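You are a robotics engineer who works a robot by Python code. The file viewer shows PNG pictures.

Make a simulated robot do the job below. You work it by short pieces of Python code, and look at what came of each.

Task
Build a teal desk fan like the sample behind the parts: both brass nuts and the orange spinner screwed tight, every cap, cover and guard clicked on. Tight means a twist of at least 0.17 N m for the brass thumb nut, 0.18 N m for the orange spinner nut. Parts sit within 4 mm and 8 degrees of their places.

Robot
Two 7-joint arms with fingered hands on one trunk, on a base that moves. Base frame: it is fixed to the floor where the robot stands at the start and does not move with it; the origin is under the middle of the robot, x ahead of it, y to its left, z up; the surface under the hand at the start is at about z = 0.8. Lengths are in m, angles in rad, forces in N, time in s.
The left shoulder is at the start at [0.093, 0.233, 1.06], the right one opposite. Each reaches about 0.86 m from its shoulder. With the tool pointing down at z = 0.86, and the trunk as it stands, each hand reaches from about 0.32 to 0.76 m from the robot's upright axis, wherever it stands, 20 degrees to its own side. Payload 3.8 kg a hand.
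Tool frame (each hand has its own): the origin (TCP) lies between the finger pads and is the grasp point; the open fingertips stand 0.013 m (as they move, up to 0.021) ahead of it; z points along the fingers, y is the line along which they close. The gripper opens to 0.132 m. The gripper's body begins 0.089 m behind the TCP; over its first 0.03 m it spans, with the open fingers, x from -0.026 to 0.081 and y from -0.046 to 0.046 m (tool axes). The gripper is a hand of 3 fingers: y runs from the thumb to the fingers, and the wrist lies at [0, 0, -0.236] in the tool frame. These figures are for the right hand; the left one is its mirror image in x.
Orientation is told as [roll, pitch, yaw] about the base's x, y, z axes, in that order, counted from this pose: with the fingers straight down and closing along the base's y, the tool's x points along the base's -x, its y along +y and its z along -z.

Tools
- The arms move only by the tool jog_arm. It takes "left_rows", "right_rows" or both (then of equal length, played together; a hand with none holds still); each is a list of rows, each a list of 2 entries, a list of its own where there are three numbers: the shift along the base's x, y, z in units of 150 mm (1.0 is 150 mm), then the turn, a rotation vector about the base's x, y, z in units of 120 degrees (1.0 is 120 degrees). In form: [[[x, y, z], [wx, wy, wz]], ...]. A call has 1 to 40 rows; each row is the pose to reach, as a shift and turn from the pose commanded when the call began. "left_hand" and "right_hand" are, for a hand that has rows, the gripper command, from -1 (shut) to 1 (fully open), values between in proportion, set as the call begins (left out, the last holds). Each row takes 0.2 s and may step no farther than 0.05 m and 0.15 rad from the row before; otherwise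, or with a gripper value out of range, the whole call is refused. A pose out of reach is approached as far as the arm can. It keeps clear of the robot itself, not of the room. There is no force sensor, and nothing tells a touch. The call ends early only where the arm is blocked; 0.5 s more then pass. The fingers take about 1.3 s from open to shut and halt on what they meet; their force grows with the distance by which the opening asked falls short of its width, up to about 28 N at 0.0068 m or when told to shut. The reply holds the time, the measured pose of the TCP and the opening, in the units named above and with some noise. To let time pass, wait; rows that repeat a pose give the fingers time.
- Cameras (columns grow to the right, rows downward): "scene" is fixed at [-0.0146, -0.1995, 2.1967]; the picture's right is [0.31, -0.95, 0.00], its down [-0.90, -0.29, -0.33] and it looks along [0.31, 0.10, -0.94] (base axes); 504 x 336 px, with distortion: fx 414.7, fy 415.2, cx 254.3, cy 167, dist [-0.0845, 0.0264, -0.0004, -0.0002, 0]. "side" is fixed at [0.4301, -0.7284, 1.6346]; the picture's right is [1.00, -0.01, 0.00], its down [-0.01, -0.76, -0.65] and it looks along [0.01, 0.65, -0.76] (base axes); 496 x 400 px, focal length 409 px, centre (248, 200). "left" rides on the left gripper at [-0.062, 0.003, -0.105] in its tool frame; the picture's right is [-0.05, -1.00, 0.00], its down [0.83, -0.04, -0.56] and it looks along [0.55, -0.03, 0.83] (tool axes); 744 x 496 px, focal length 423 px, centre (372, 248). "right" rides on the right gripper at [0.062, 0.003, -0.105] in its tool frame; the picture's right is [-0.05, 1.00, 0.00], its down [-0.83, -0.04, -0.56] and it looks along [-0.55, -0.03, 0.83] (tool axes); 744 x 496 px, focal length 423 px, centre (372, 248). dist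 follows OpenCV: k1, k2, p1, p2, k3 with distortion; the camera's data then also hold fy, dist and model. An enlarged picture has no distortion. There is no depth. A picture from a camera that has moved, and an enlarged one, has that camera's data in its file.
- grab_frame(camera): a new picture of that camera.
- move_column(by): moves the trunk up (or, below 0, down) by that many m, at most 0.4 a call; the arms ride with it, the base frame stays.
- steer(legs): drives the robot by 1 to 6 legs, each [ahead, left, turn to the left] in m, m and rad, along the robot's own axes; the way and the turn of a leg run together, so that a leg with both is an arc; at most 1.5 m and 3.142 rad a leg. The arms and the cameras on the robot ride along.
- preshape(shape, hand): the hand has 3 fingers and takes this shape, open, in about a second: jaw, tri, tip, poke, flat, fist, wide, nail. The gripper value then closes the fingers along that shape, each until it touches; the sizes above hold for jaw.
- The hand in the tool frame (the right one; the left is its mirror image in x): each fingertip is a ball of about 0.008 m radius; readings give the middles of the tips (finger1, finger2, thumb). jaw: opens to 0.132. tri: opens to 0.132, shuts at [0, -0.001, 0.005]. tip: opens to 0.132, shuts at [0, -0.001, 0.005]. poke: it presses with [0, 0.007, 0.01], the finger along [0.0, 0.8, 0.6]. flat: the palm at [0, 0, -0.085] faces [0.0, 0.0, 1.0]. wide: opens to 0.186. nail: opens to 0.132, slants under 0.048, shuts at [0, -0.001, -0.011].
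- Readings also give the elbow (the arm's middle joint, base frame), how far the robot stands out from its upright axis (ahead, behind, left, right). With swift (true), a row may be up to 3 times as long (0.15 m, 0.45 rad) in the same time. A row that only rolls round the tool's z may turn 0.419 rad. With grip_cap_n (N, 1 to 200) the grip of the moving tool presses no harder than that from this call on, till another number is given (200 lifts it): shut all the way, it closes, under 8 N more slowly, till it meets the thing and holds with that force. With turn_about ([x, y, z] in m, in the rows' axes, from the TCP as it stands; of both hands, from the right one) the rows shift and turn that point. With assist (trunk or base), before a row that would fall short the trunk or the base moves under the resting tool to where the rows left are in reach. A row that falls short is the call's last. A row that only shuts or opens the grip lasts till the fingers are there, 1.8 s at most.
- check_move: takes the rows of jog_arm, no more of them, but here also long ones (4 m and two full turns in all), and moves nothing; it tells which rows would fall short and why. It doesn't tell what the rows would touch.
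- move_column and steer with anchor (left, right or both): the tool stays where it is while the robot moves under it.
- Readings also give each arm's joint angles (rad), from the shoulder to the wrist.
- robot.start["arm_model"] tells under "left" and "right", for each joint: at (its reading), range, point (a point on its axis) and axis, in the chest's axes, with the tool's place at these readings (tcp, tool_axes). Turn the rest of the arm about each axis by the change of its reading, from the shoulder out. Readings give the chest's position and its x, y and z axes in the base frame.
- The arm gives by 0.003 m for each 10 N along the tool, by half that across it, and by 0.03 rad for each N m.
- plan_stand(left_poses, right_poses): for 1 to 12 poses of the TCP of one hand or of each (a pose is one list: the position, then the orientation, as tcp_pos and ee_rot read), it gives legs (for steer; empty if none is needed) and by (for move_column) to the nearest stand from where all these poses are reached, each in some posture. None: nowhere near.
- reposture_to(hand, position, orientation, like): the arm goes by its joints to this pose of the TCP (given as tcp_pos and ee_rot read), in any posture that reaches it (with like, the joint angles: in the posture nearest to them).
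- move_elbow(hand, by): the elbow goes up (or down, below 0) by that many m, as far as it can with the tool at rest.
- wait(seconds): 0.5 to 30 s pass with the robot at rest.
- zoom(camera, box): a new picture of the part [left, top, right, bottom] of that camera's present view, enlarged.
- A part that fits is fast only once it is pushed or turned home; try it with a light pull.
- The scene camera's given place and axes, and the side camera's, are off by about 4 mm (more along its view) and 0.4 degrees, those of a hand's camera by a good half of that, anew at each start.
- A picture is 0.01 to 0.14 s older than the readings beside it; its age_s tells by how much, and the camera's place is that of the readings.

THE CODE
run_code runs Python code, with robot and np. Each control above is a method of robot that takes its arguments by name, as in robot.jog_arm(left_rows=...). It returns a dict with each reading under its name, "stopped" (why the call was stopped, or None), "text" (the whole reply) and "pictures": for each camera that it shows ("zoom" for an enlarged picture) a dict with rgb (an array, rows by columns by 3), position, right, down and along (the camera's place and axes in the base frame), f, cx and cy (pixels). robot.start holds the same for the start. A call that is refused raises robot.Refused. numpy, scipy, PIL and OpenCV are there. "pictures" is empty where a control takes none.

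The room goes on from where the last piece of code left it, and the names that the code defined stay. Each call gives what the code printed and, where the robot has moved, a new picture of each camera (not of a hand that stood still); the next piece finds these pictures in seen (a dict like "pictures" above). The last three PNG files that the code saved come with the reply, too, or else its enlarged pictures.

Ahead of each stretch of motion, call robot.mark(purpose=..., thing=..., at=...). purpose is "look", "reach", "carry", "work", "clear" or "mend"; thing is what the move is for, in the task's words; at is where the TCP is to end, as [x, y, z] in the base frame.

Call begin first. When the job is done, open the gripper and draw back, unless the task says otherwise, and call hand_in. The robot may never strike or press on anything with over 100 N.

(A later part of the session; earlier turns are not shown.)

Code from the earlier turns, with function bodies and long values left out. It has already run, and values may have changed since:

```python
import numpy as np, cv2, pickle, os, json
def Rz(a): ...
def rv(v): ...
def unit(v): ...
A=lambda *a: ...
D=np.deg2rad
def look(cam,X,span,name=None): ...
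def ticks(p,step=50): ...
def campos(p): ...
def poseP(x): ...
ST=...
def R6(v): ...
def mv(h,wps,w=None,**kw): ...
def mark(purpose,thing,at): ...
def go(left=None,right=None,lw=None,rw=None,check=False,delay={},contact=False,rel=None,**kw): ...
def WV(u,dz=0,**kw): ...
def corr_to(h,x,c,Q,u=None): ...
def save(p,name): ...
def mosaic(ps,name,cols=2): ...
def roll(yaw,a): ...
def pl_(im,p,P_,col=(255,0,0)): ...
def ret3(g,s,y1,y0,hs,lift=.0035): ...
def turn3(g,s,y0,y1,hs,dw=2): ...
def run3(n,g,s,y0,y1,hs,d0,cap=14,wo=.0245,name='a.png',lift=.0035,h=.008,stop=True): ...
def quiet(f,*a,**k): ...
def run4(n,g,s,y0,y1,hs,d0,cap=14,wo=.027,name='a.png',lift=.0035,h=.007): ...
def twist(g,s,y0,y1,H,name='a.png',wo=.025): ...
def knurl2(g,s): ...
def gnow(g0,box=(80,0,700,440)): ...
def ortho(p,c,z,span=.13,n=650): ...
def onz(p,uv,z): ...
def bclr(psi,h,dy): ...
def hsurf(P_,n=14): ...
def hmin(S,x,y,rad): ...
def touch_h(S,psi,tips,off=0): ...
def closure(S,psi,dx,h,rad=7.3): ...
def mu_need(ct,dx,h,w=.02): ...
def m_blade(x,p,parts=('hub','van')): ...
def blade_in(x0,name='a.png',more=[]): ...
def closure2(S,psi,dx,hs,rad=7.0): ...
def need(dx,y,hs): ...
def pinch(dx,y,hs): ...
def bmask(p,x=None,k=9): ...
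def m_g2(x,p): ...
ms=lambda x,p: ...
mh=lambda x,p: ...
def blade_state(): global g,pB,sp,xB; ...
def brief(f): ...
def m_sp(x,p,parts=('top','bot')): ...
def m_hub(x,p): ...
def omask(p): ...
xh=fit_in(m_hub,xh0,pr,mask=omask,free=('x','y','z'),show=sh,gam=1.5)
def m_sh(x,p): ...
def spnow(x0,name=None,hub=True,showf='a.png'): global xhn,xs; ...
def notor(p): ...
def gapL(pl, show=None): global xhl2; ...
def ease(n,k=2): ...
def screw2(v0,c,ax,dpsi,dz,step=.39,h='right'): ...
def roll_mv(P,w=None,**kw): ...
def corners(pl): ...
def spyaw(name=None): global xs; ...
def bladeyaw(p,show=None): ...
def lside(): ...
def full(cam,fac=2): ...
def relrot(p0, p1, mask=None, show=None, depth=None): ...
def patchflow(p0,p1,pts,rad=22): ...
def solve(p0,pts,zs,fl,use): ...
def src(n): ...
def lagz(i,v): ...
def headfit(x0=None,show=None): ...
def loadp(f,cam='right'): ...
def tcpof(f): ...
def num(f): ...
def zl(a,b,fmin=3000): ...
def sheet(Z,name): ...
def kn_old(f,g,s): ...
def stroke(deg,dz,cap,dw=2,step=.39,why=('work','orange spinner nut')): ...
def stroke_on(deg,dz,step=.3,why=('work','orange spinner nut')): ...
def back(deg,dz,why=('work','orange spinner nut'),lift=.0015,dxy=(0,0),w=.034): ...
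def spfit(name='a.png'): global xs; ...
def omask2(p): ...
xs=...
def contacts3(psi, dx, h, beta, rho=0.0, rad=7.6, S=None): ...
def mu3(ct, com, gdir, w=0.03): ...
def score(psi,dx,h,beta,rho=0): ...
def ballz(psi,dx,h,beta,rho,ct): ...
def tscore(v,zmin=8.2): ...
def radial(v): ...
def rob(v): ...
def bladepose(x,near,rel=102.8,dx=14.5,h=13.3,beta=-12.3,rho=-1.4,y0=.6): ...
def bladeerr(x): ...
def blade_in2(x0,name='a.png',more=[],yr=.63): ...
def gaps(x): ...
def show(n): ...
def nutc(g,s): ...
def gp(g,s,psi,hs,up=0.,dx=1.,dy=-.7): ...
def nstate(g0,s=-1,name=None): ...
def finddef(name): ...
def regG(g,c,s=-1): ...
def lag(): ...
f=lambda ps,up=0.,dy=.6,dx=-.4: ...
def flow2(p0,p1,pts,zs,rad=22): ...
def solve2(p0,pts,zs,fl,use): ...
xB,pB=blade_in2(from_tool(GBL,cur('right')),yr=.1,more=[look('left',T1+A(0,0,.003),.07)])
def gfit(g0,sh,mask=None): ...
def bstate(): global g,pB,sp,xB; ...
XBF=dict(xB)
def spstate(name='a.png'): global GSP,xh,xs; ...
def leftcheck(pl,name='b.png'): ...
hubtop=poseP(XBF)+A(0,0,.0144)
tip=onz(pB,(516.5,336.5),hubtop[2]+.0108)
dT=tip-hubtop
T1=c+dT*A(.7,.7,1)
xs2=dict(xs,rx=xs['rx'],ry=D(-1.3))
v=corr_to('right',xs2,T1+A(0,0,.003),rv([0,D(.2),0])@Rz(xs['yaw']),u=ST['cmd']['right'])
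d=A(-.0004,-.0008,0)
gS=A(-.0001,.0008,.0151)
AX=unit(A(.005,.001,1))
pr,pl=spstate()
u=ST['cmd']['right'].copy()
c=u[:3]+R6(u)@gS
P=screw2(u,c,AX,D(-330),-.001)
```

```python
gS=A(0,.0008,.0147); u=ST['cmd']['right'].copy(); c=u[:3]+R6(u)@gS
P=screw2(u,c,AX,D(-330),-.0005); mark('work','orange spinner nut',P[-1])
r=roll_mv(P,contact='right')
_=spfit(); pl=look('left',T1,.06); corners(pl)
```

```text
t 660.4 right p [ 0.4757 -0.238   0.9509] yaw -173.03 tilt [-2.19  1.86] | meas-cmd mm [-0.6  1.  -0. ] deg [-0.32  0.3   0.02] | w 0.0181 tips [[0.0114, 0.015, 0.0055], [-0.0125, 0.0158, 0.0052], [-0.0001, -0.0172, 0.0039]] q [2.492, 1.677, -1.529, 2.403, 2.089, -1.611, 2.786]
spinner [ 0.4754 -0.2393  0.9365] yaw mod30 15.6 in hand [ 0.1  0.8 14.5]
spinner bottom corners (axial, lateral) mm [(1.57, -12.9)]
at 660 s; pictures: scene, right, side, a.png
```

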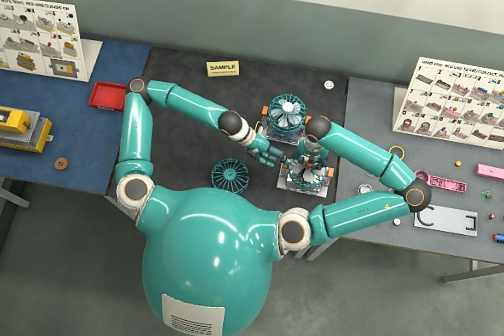

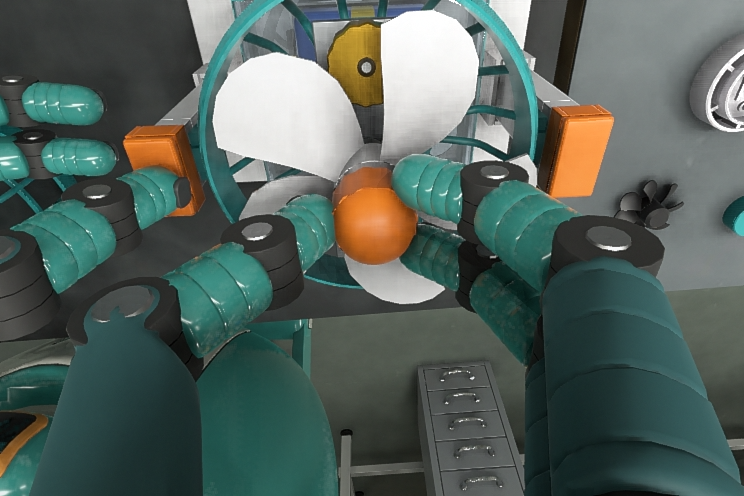

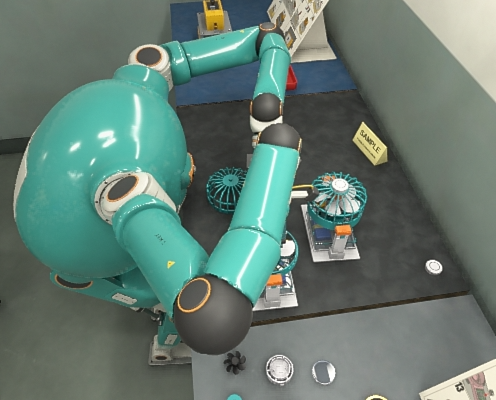

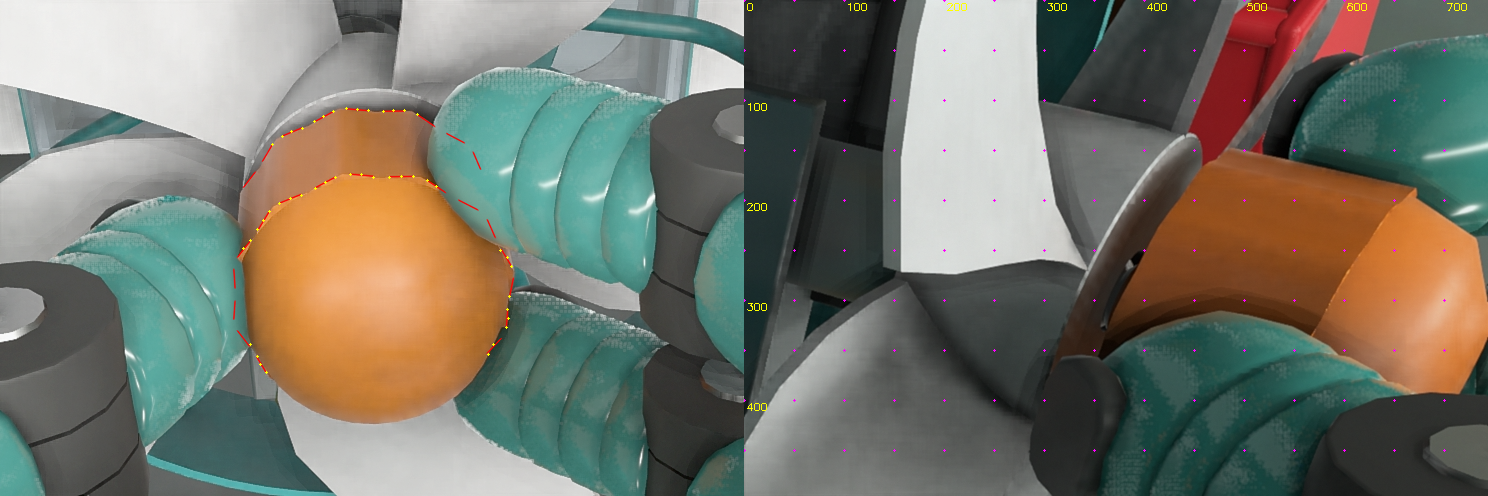

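```python
def back2(deg,gin,gnew,w=.034,lift=.0015):
    # gin: where the spinner's bottom sits in the hand now; gnew: where it is to sit after the return
    u=ST['cmd']['right'].copy(); c=u[:3]+R6(u)@gin; P=screw2(u,c,AX,D(deg),0); n=len(P); yw=P[-1,3]
    ti=np.array(roll(yw,D(1.5)))+A(-AX[1],AX[0]); v=np.r_[0,0,0,yw,ti]; v[:3]=c-R6(v)@gnew
    P+=ease(n)[:,None]*(v-P[-1]); P[:,2]+=lift*np.clip(np.minimum(np.arange(n)+1,n-1-np.arange(n))/2,0,1)
    P=np.vstack([u[None],P]); mark('work','orange spinner nut',P[-1]); r=roll_mv(P,w); ST['con']['right']=False; return r
r=back2(328,A(.0001,.0008,.0145),A(0,.0003,.0150))
gS=A(0,.0003,.015); gi=spfit(); pl=look('left',T1,.06); corners(pl)
```

```text
t 665.3 right p [ 0.4765 -0.2393  0.9515] yaw 155.21 tilt [-1.29  0.87] | meas-cmd mm [0.2 0.8 0.1] deg [-0.13  0.22 -0.07] | w 0.0343 tips [[0.0121, 0.0258, 0.0053], [-0.0122, 0.025, 0.0054], [-0.0005, -0.0262, 0.0036]] q [2.227, 1.688, -1.222, 2.414, 2.08, -1.651, -2.92]
spinner [ 0.4759 -0.2401  0.937 ] yaw mod30 15.8 in hand [-0.1  0.6 14.5]
spinner bottom corners (axial, lateral) mm [(1.4, 13.6)]
at 665 s; pictures: scene, right, side, a.png
```

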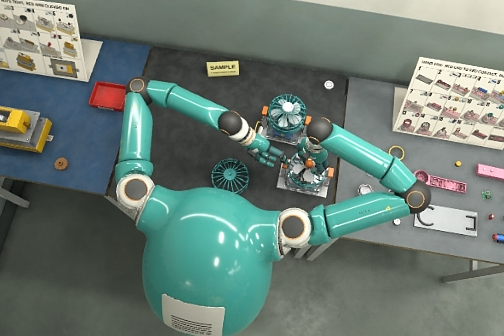

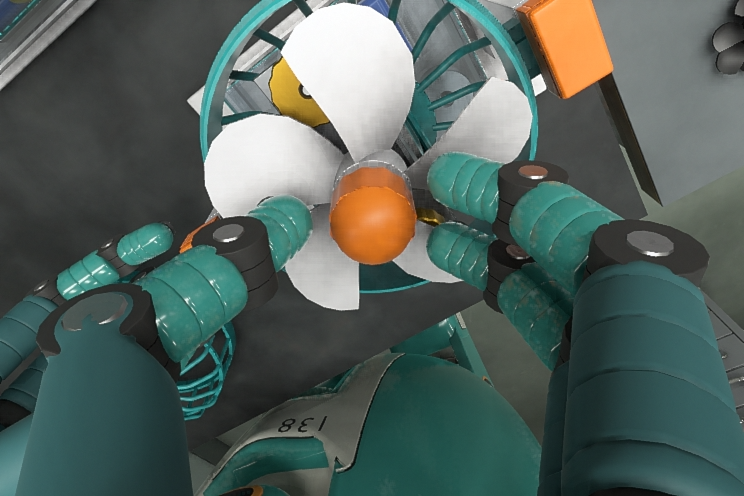

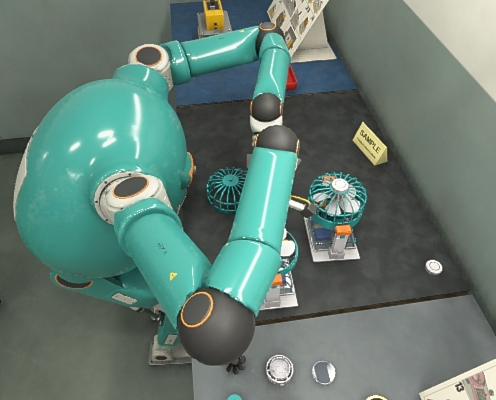

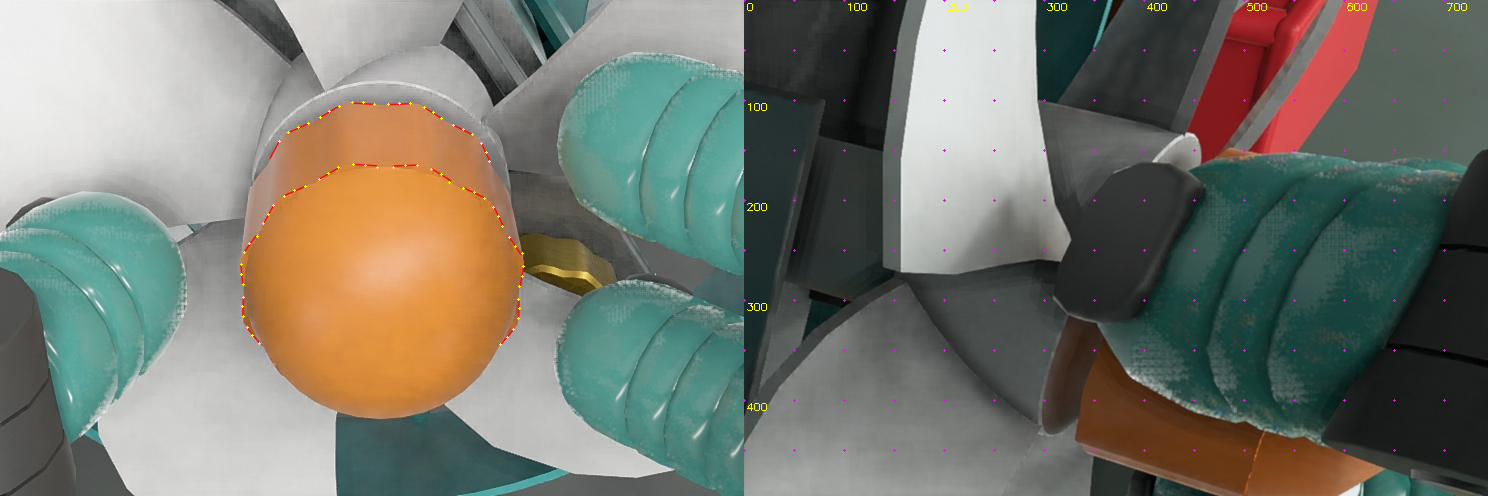

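```python
gS=A(0,.0006,.0145)
r=stroke(330,-.0007,18); g1=spfit(None); l1=lside()
r=back2(330,A(0,.0007,.0146),A(0,.0005,.0153)); gi=spfit(None)
gS=A(0,.0006,gi[2])
r=stroke(330,-.0008,18); g1=spfit('a.png'); l2=lside()
mosaic([ticks(l1),ticks(l2)],'b.png')
```

```text
t 670.1 right p [ 0.4761 -0.2388  0.9496] yaw -174.85 tilt [-1.2  -0.06] | meas-cmd mm [ 0.1  0.4 -1.2] deg [-0.06  0.21 -0.24] | w 0.0187 tips [[0.0131, 0.0137, 0.005], [-0.0122, 0.0164, 0.0049], [0.0003, -0.0187, 0.0031]] q [2.492, 1.707, -1.525, 2.435, 2.063, -1.587, 2.817]
spinner [ 0.4752 -0.2396  0.9362] yaw mod30 20.7 in hand [-1.   0.5 13.4]
t 675.0 right p [ 0.4769 -0.2385  0.9521] yaw 155.21 tilt [-1.46  0.91] | meas-cmd mm [0.8 1.5 1. ] deg [-0.01 -0.06 -0.  ] | w 0.0344 tips [[0.0118, 0.0248, 0.0046], [-0.0121, 0.0248, 0.0045], [0.0004, -0.0251, 0.0039]] q [2.274, 1.684, -1.269, 2.41, 2.084, -1.649, -2.922]
spinner [ 0.476  -0.2402  0.9366] yaw mod30 21.2 in hand [-0.1  1.4 15.6]
t 680.2 right p [ 0.4765 -0.2385  0.9512] yaw -174.79 tilt [-1.52 -0.01] | meas-cmd mm [ 0.1 -0.  -0.1] deg [-0.01  0.06 -0.14] | w 0.0172 tips [[0.0113, 0.0165, 0.0053], [-0.0123, 0.0175, 0.0053], [-0.0001, -0.0171, 0.0049]] q [2.512, 1.7, -1.545, 2.431, 2.065, -1.588, 2.82]
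spinner [ 0.4766 -0.2404  0.936 ] yaw mod30 22.7 in hand [-0.   1.6 15.2]
at 680 s; pictures: scene, right, side, a.png, b.png
```

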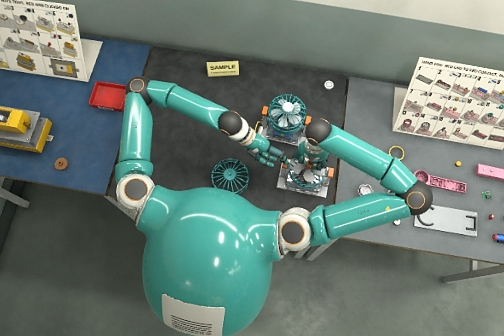

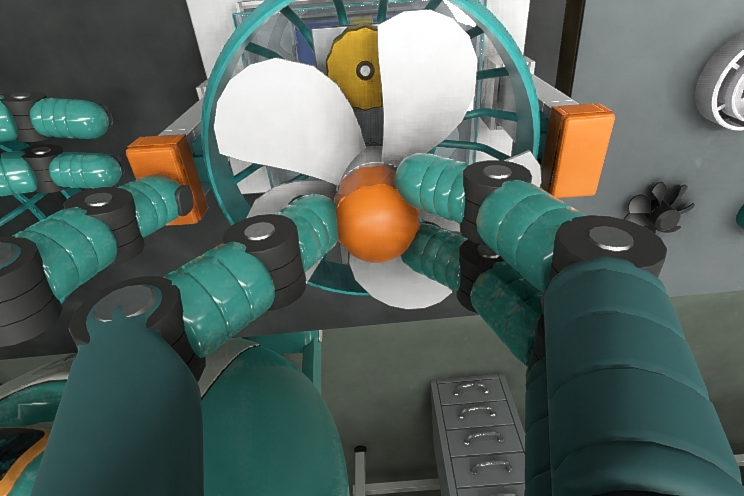

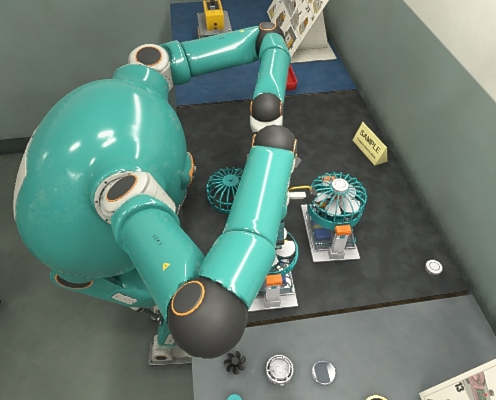

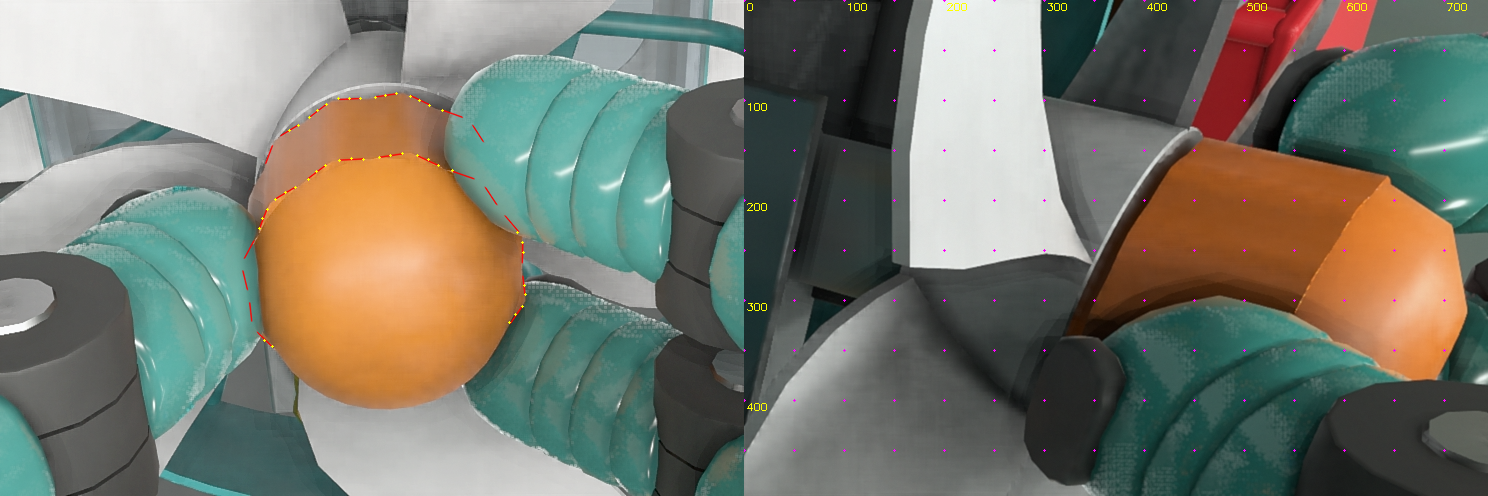

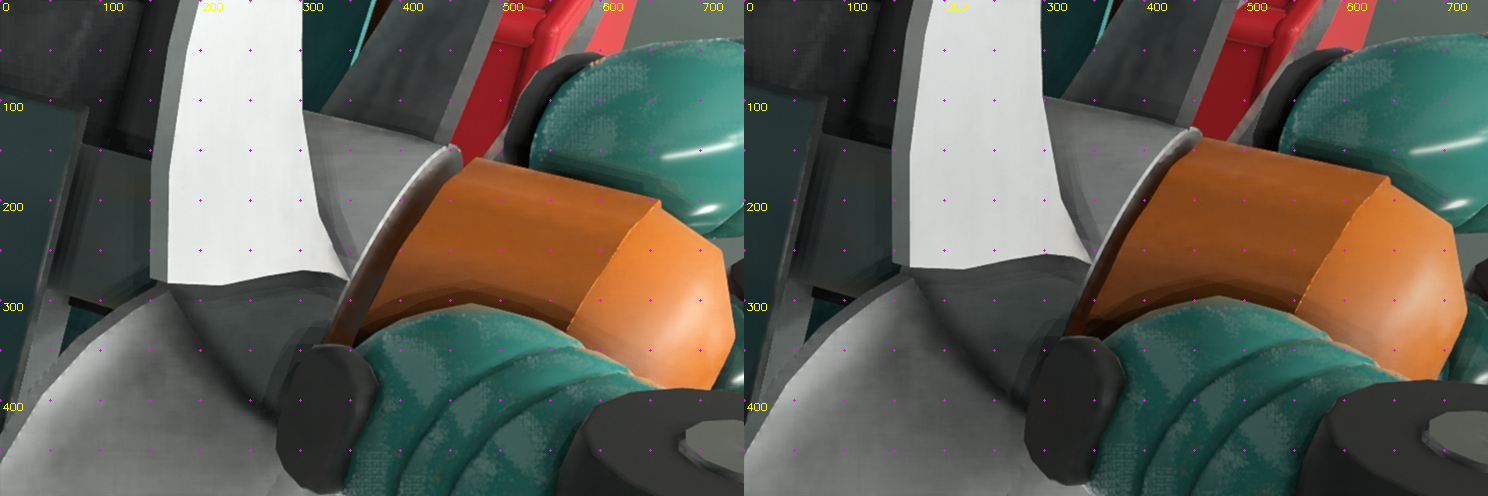

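```python
r=back2(330,A(0,.0012,.0152),A(0,.0008,.0153)); gi=spfit(None)
gS=A(0,.0010,gi[2])
r=stroke(330,-.0008,18); g1=spfit('a.png'); sh=[]; xb_,xs_=headfit(dict(XBF),sh); mosaic(sh,'b.png')
```

```text
t 685.1 right p [ 0.4764 -0.239   0.951 ] yaw 155.13 tilt [-1.44  0.78] | meas-cmd mm [-1.1 -0.1 -0.7] deg [-0.13 -0.03 -0.22] | w 0.0338 tips [[0.0121, 0.0251, 0.0044], [-0.0119, 0.0252, 0.0065], [-0.0002, -0.0262, 0.0043]] q [2.264, 1.688, -1.264, 2.417, 2.077, -1.644, -2.918]
spinner [ 0.4757 -0.2408  0.9355] yaw mod30 22.9 in hand [ 0.2  1.5 15.5]
t 690.3 right p [ 0.4762 -0.2386  0.9488] yaw -174.94 tilt [-1.66  0.09] | meas-cmd mm [ 0.5  0.3 -1.4] deg [-0.07 -0.16  0.06] | w 0.0188 tips [[0.0116, 0.0169, 0.0057], [-0.0123, 0.0165, 0.0054], [0.0009, -0.017, 0.0034]] q [2.466, 1.702, -1.496, 2.433, 2.063, -1.595, 2.826]
spinner [ 0.477  -0.2402  0.934 ] yaw mod30 23.2 in hand [ 0.8  1.3 14.9]
blade [ 0.4774 -0.2406  0.9203] yaw 30.2 tilt [0.3 1. ] spinner [ 0.4769 -0.2401  0.9343] yaw 23.0 rel 22.8 in hand [ 0.6  1.2 14.6]
at 690 s; pictures: scene, side, a.png, b.png
```

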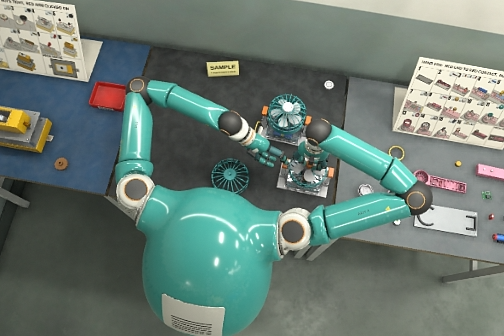

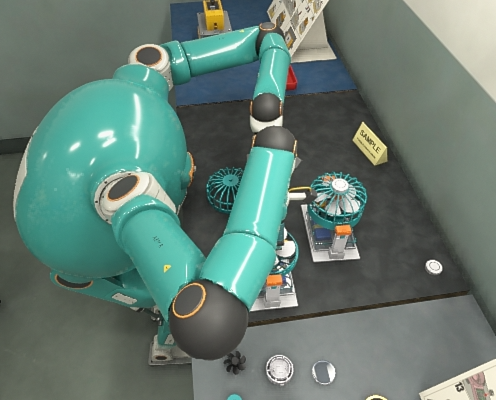

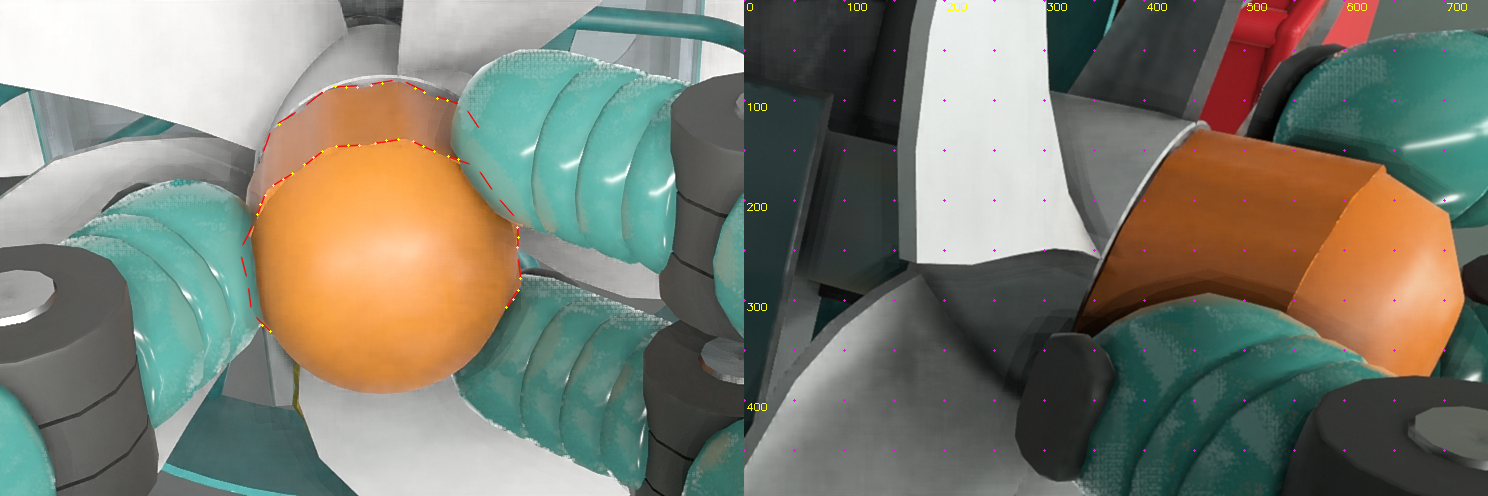

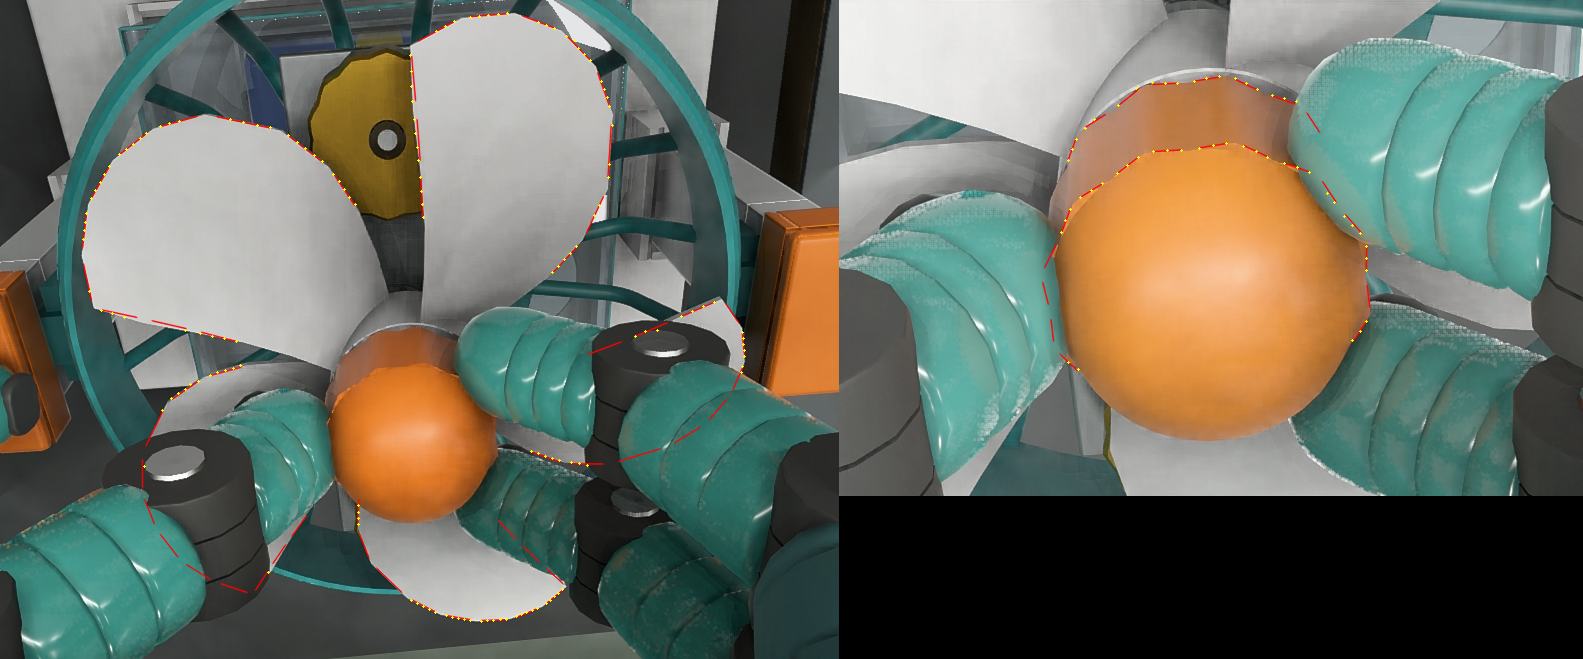

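```python
r=back2(280,A(.0004,.0012,.0148),A(0,.0006,.0155)); gi=spfit(None); lag()
gS=A(0,.0008,.0152)
r=stroke(110,-.0003,200,dw=3,step=.3); lag()
sh=[]; xb_,xs_=headfit(dict(xb_),sh); mosaic(sh+[ticks(lside())],'b.png')
```

```text
t 694.8 right p [ 0.4775 -0.2409  0.9505] yaw 105.06 tilt [-0.49  1.81] | meas-cmd mm [ 0.5 -1.2 -0.8] deg [-0.12 -0.07  0.12] | w 0.0347 tips [[0.0117, 0.0245, 0.0044], [-0.012, 0.026, 0.0053], [0.0, -0.0257, 0.0047]] q [2.243, 1.7, -1.262, 2.402, 2.086, -1.637, -2.075]
spinner [ 0.4757 -0.241   0.9343] yaw mod30 23.3 in hand [-0.4  1.3 16.2]
  lag deg [-0.09, 0.05, 0.0] []
t 698.4 right p [ 0.4764 -0.2416  0.9494] yaw -5.00 tilt [ 1.46 -0.13] | meas-cmd mm [ 0.1  0.8 -0.8] deg [-0.05 -0.06 -0.3 ] | w 0.0182 tips [[0.012, 0.0154, 0.0048], [-0.0118, 0.0164, 0.0046], [0.0005, -0.0163, 0.0035]] q [2.37, 1.756, -1.395, 2.436, 2.073, -1.578, -0.183]
  lag deg [-0.04, -0.01, -0.06] []
blade [ 0.4761 -0.2404  0.9203] yaw 30.2 tilt [-0.5  0.9] spinner [ 0.4765 -0.2398  0.9336] yaw 4.9 rel 4.7 in hand [ 0.1  1.4 15.8]
at 698 s; pictures: scene, right, side, b.png
```

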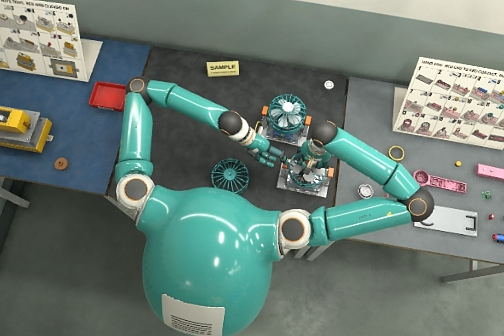

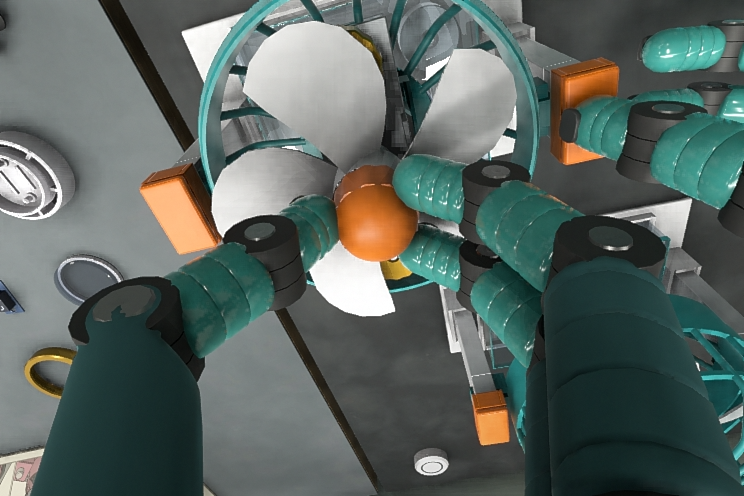

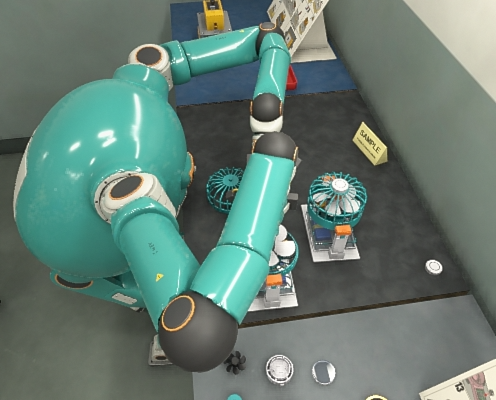

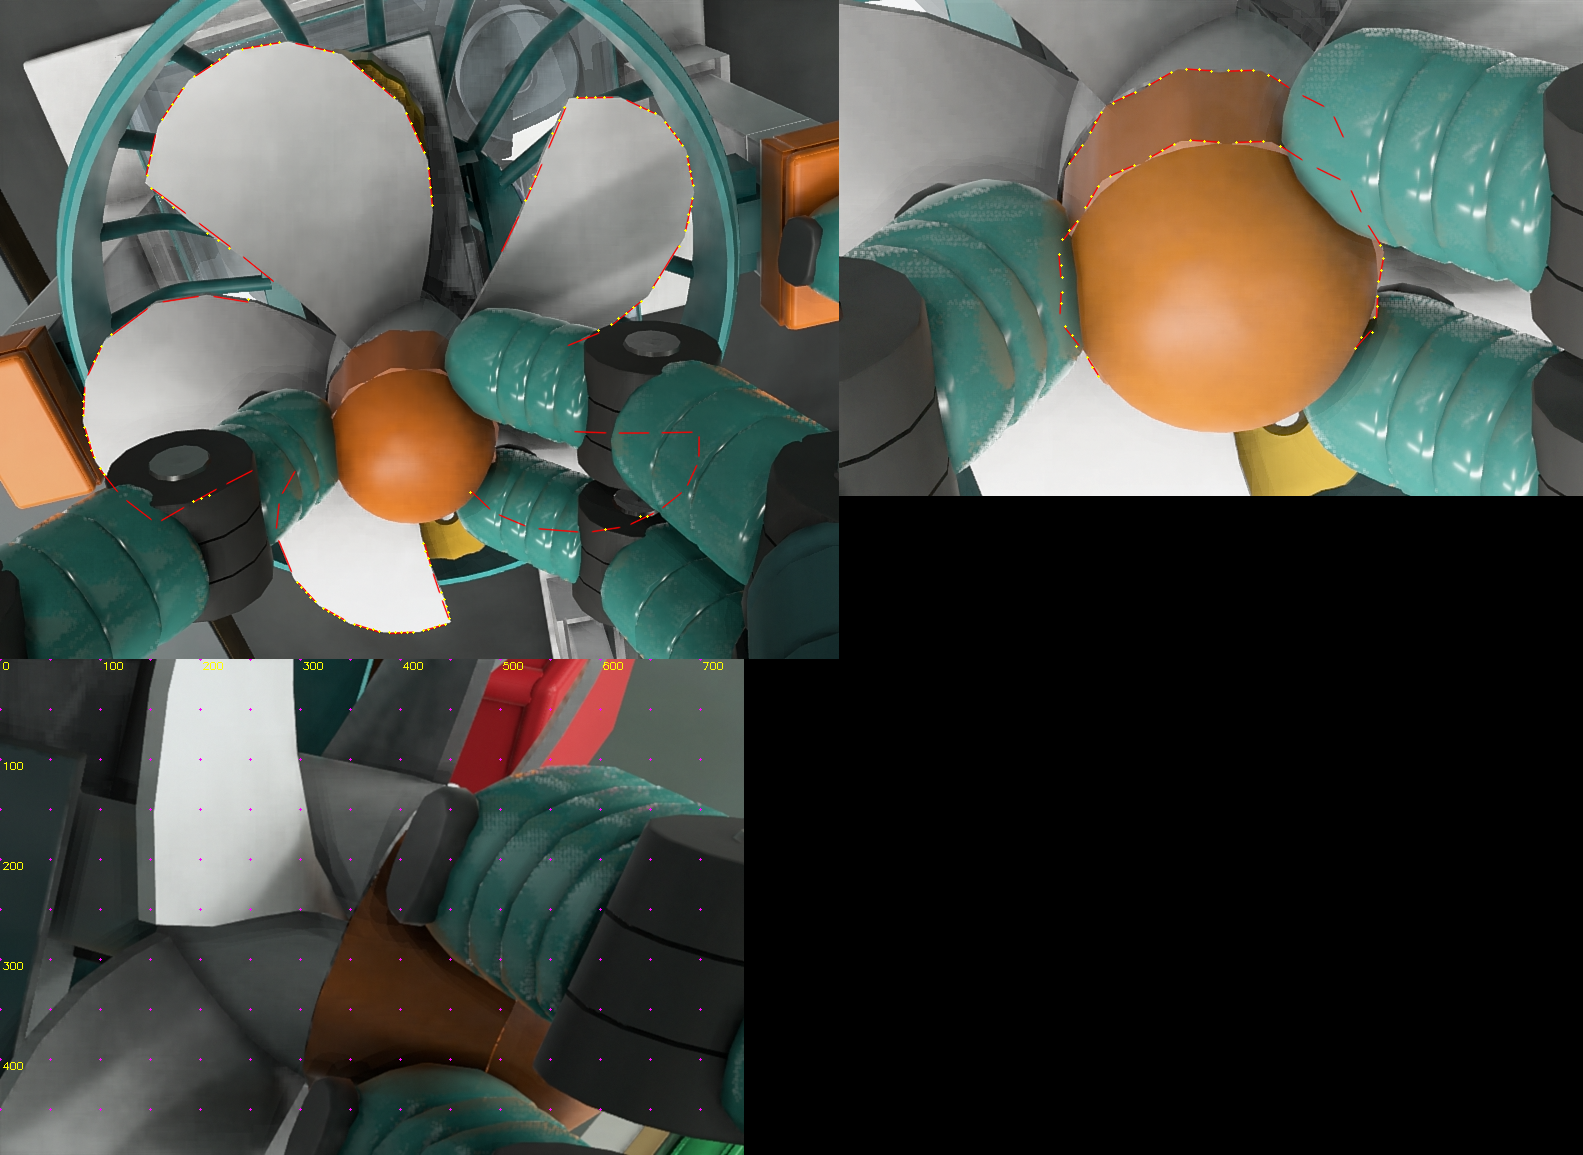

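```python
gS=A(0,.001,.0155)
r=stroke_on(50,-.0001,.2); lag()
sh=[]; xb_,xs_=headfit(dict(xb_),sh); mosaic(sh+[ticks(lside())],'b.png')
```

```text
t 700.0 right p [ 0.4749 -0.2401  0.9501] yaw -54.57 tilt [ 0.92 -0.93] | meas-cmd mm [-0.3  1.7  0. ] deg [0.38 0.05 0.06] | w 0.0182 tips [[0.012, 0.0154, 0.0048], [-0.0118, 0.0164, 0.0046], [0.0005, -0.0163, 0.0035]] q [2.358, 1.751, -1.372, 2.449, 2.065, -1.583, 0.705]
  lag deg [0.39, 0.23, 0.38] []
blade [ 0.4758 -0.2393  0.9209] yaw 28.3 tilt [-0.3  1.6] spinner [ 0.4762 -0.2391  0.9344] yaw 16.8 rel 18.5 in hand [-0.   1.3 15.7]
at 700 s; pictures: scene, right, side, b.png
```

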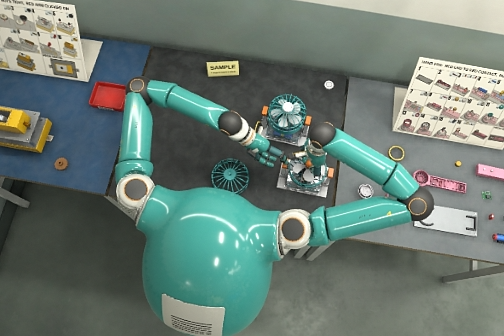

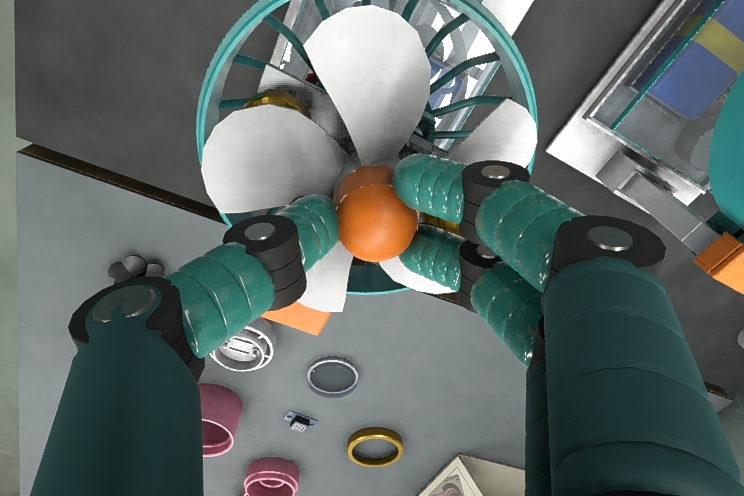

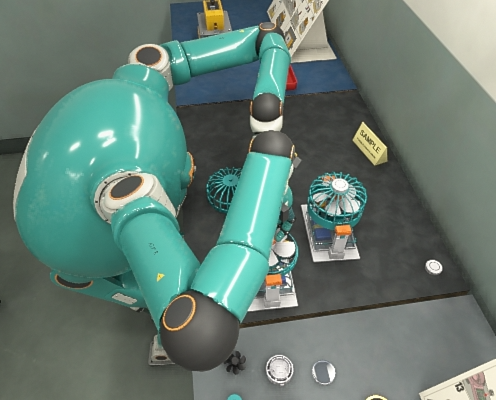

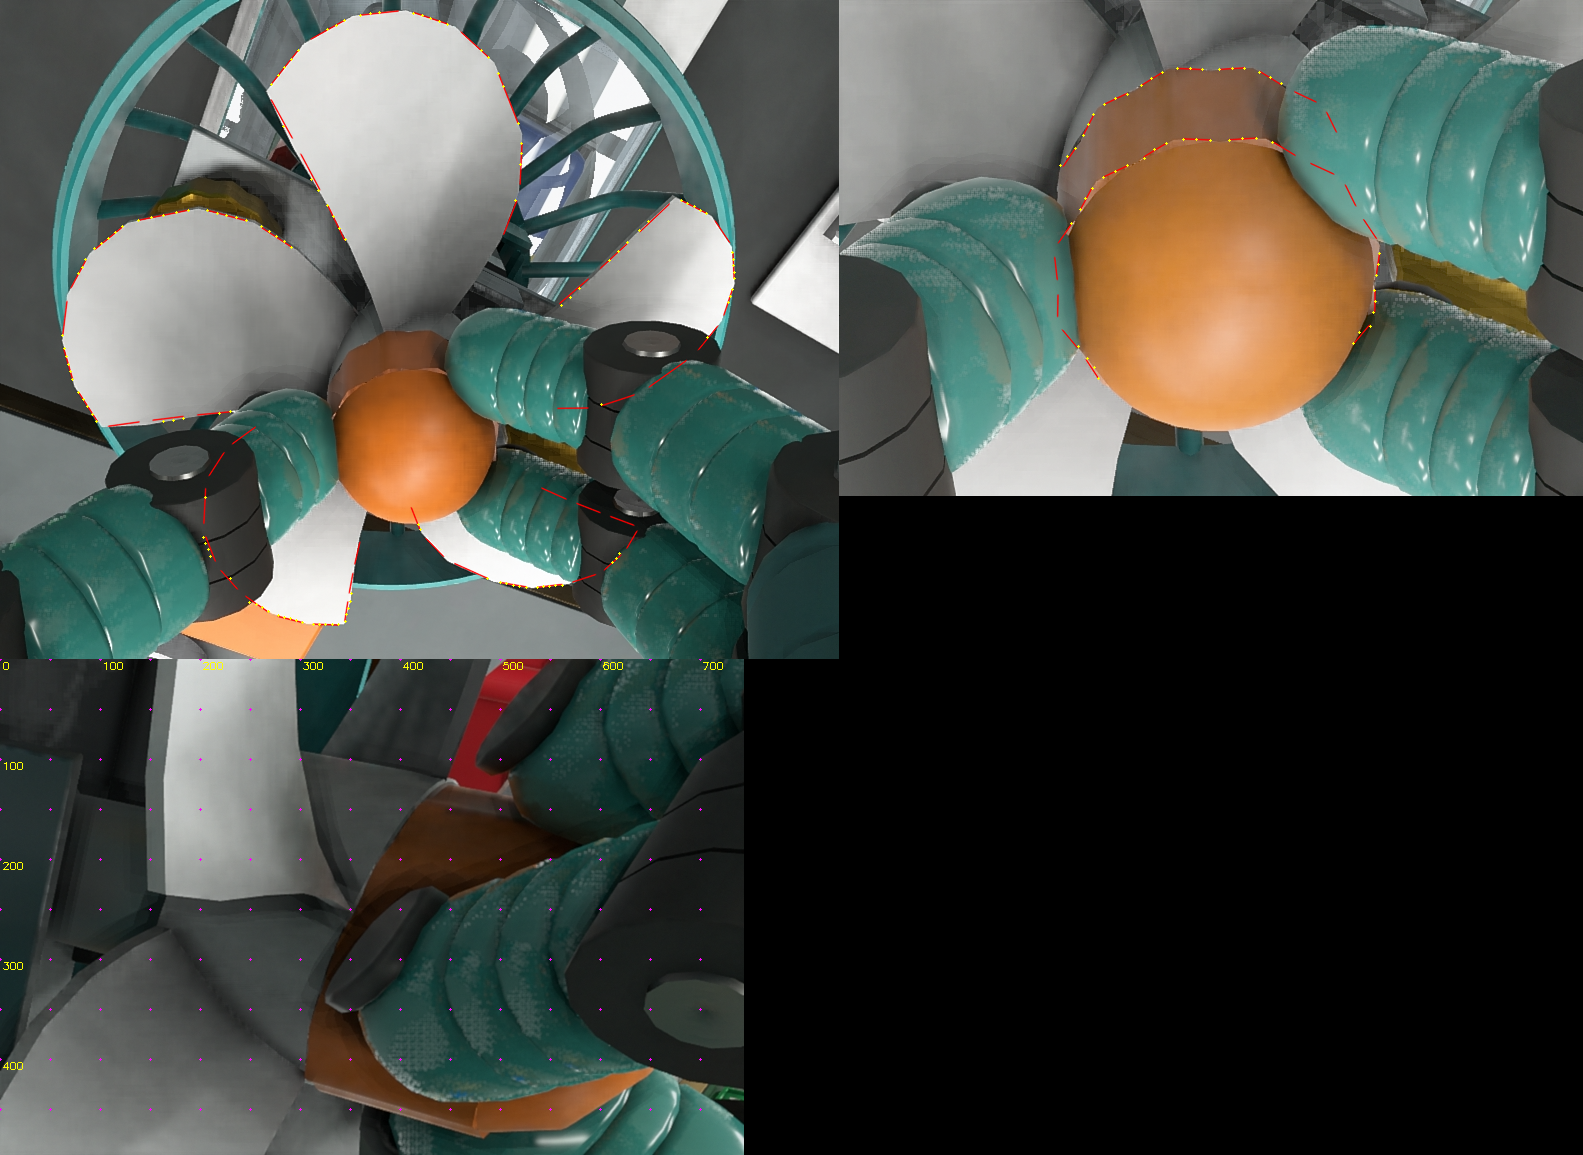

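```python
r=stroke_on(20,0,.12); lag()
sh=[]; xb1,xs1=headfit(dict(xb_),sh); F1=full('right'); mosaic(sh,'a.png'); save(ticks(F1,100),'b.png')
```

```text
t 701.3 right p [ 0.4743 -0.24    0.9503] yaw -74.62 tilt [ 0.28 -1.07] | meas-cmd mm [-0.6  1.3  0.2] deg [ 0.32 -0.09  0.16] | w 0.0182 tips [[0.012, 0.0154, 0.0048], [-0.0118, 0.0164, 0.0046], [0.0005, -0.0163, 0.0035]] q [2.41, 1.742, -1.433, 2.454, 2.058, -1.578, 1.061]
  lag deg [0.34, 0.31, 0.32] []
blade [ 0.4757 -0.2398  0.9212] yaw 26.9 tilt [-0.2  1.4] spinner [ 0.4759 -0.2396  0.9349] yaw 28.4 rel 1.5 in hand [-0.   1.3 15.5]
at 701 s; pictures: scene, right, side, a.png, b.png
```

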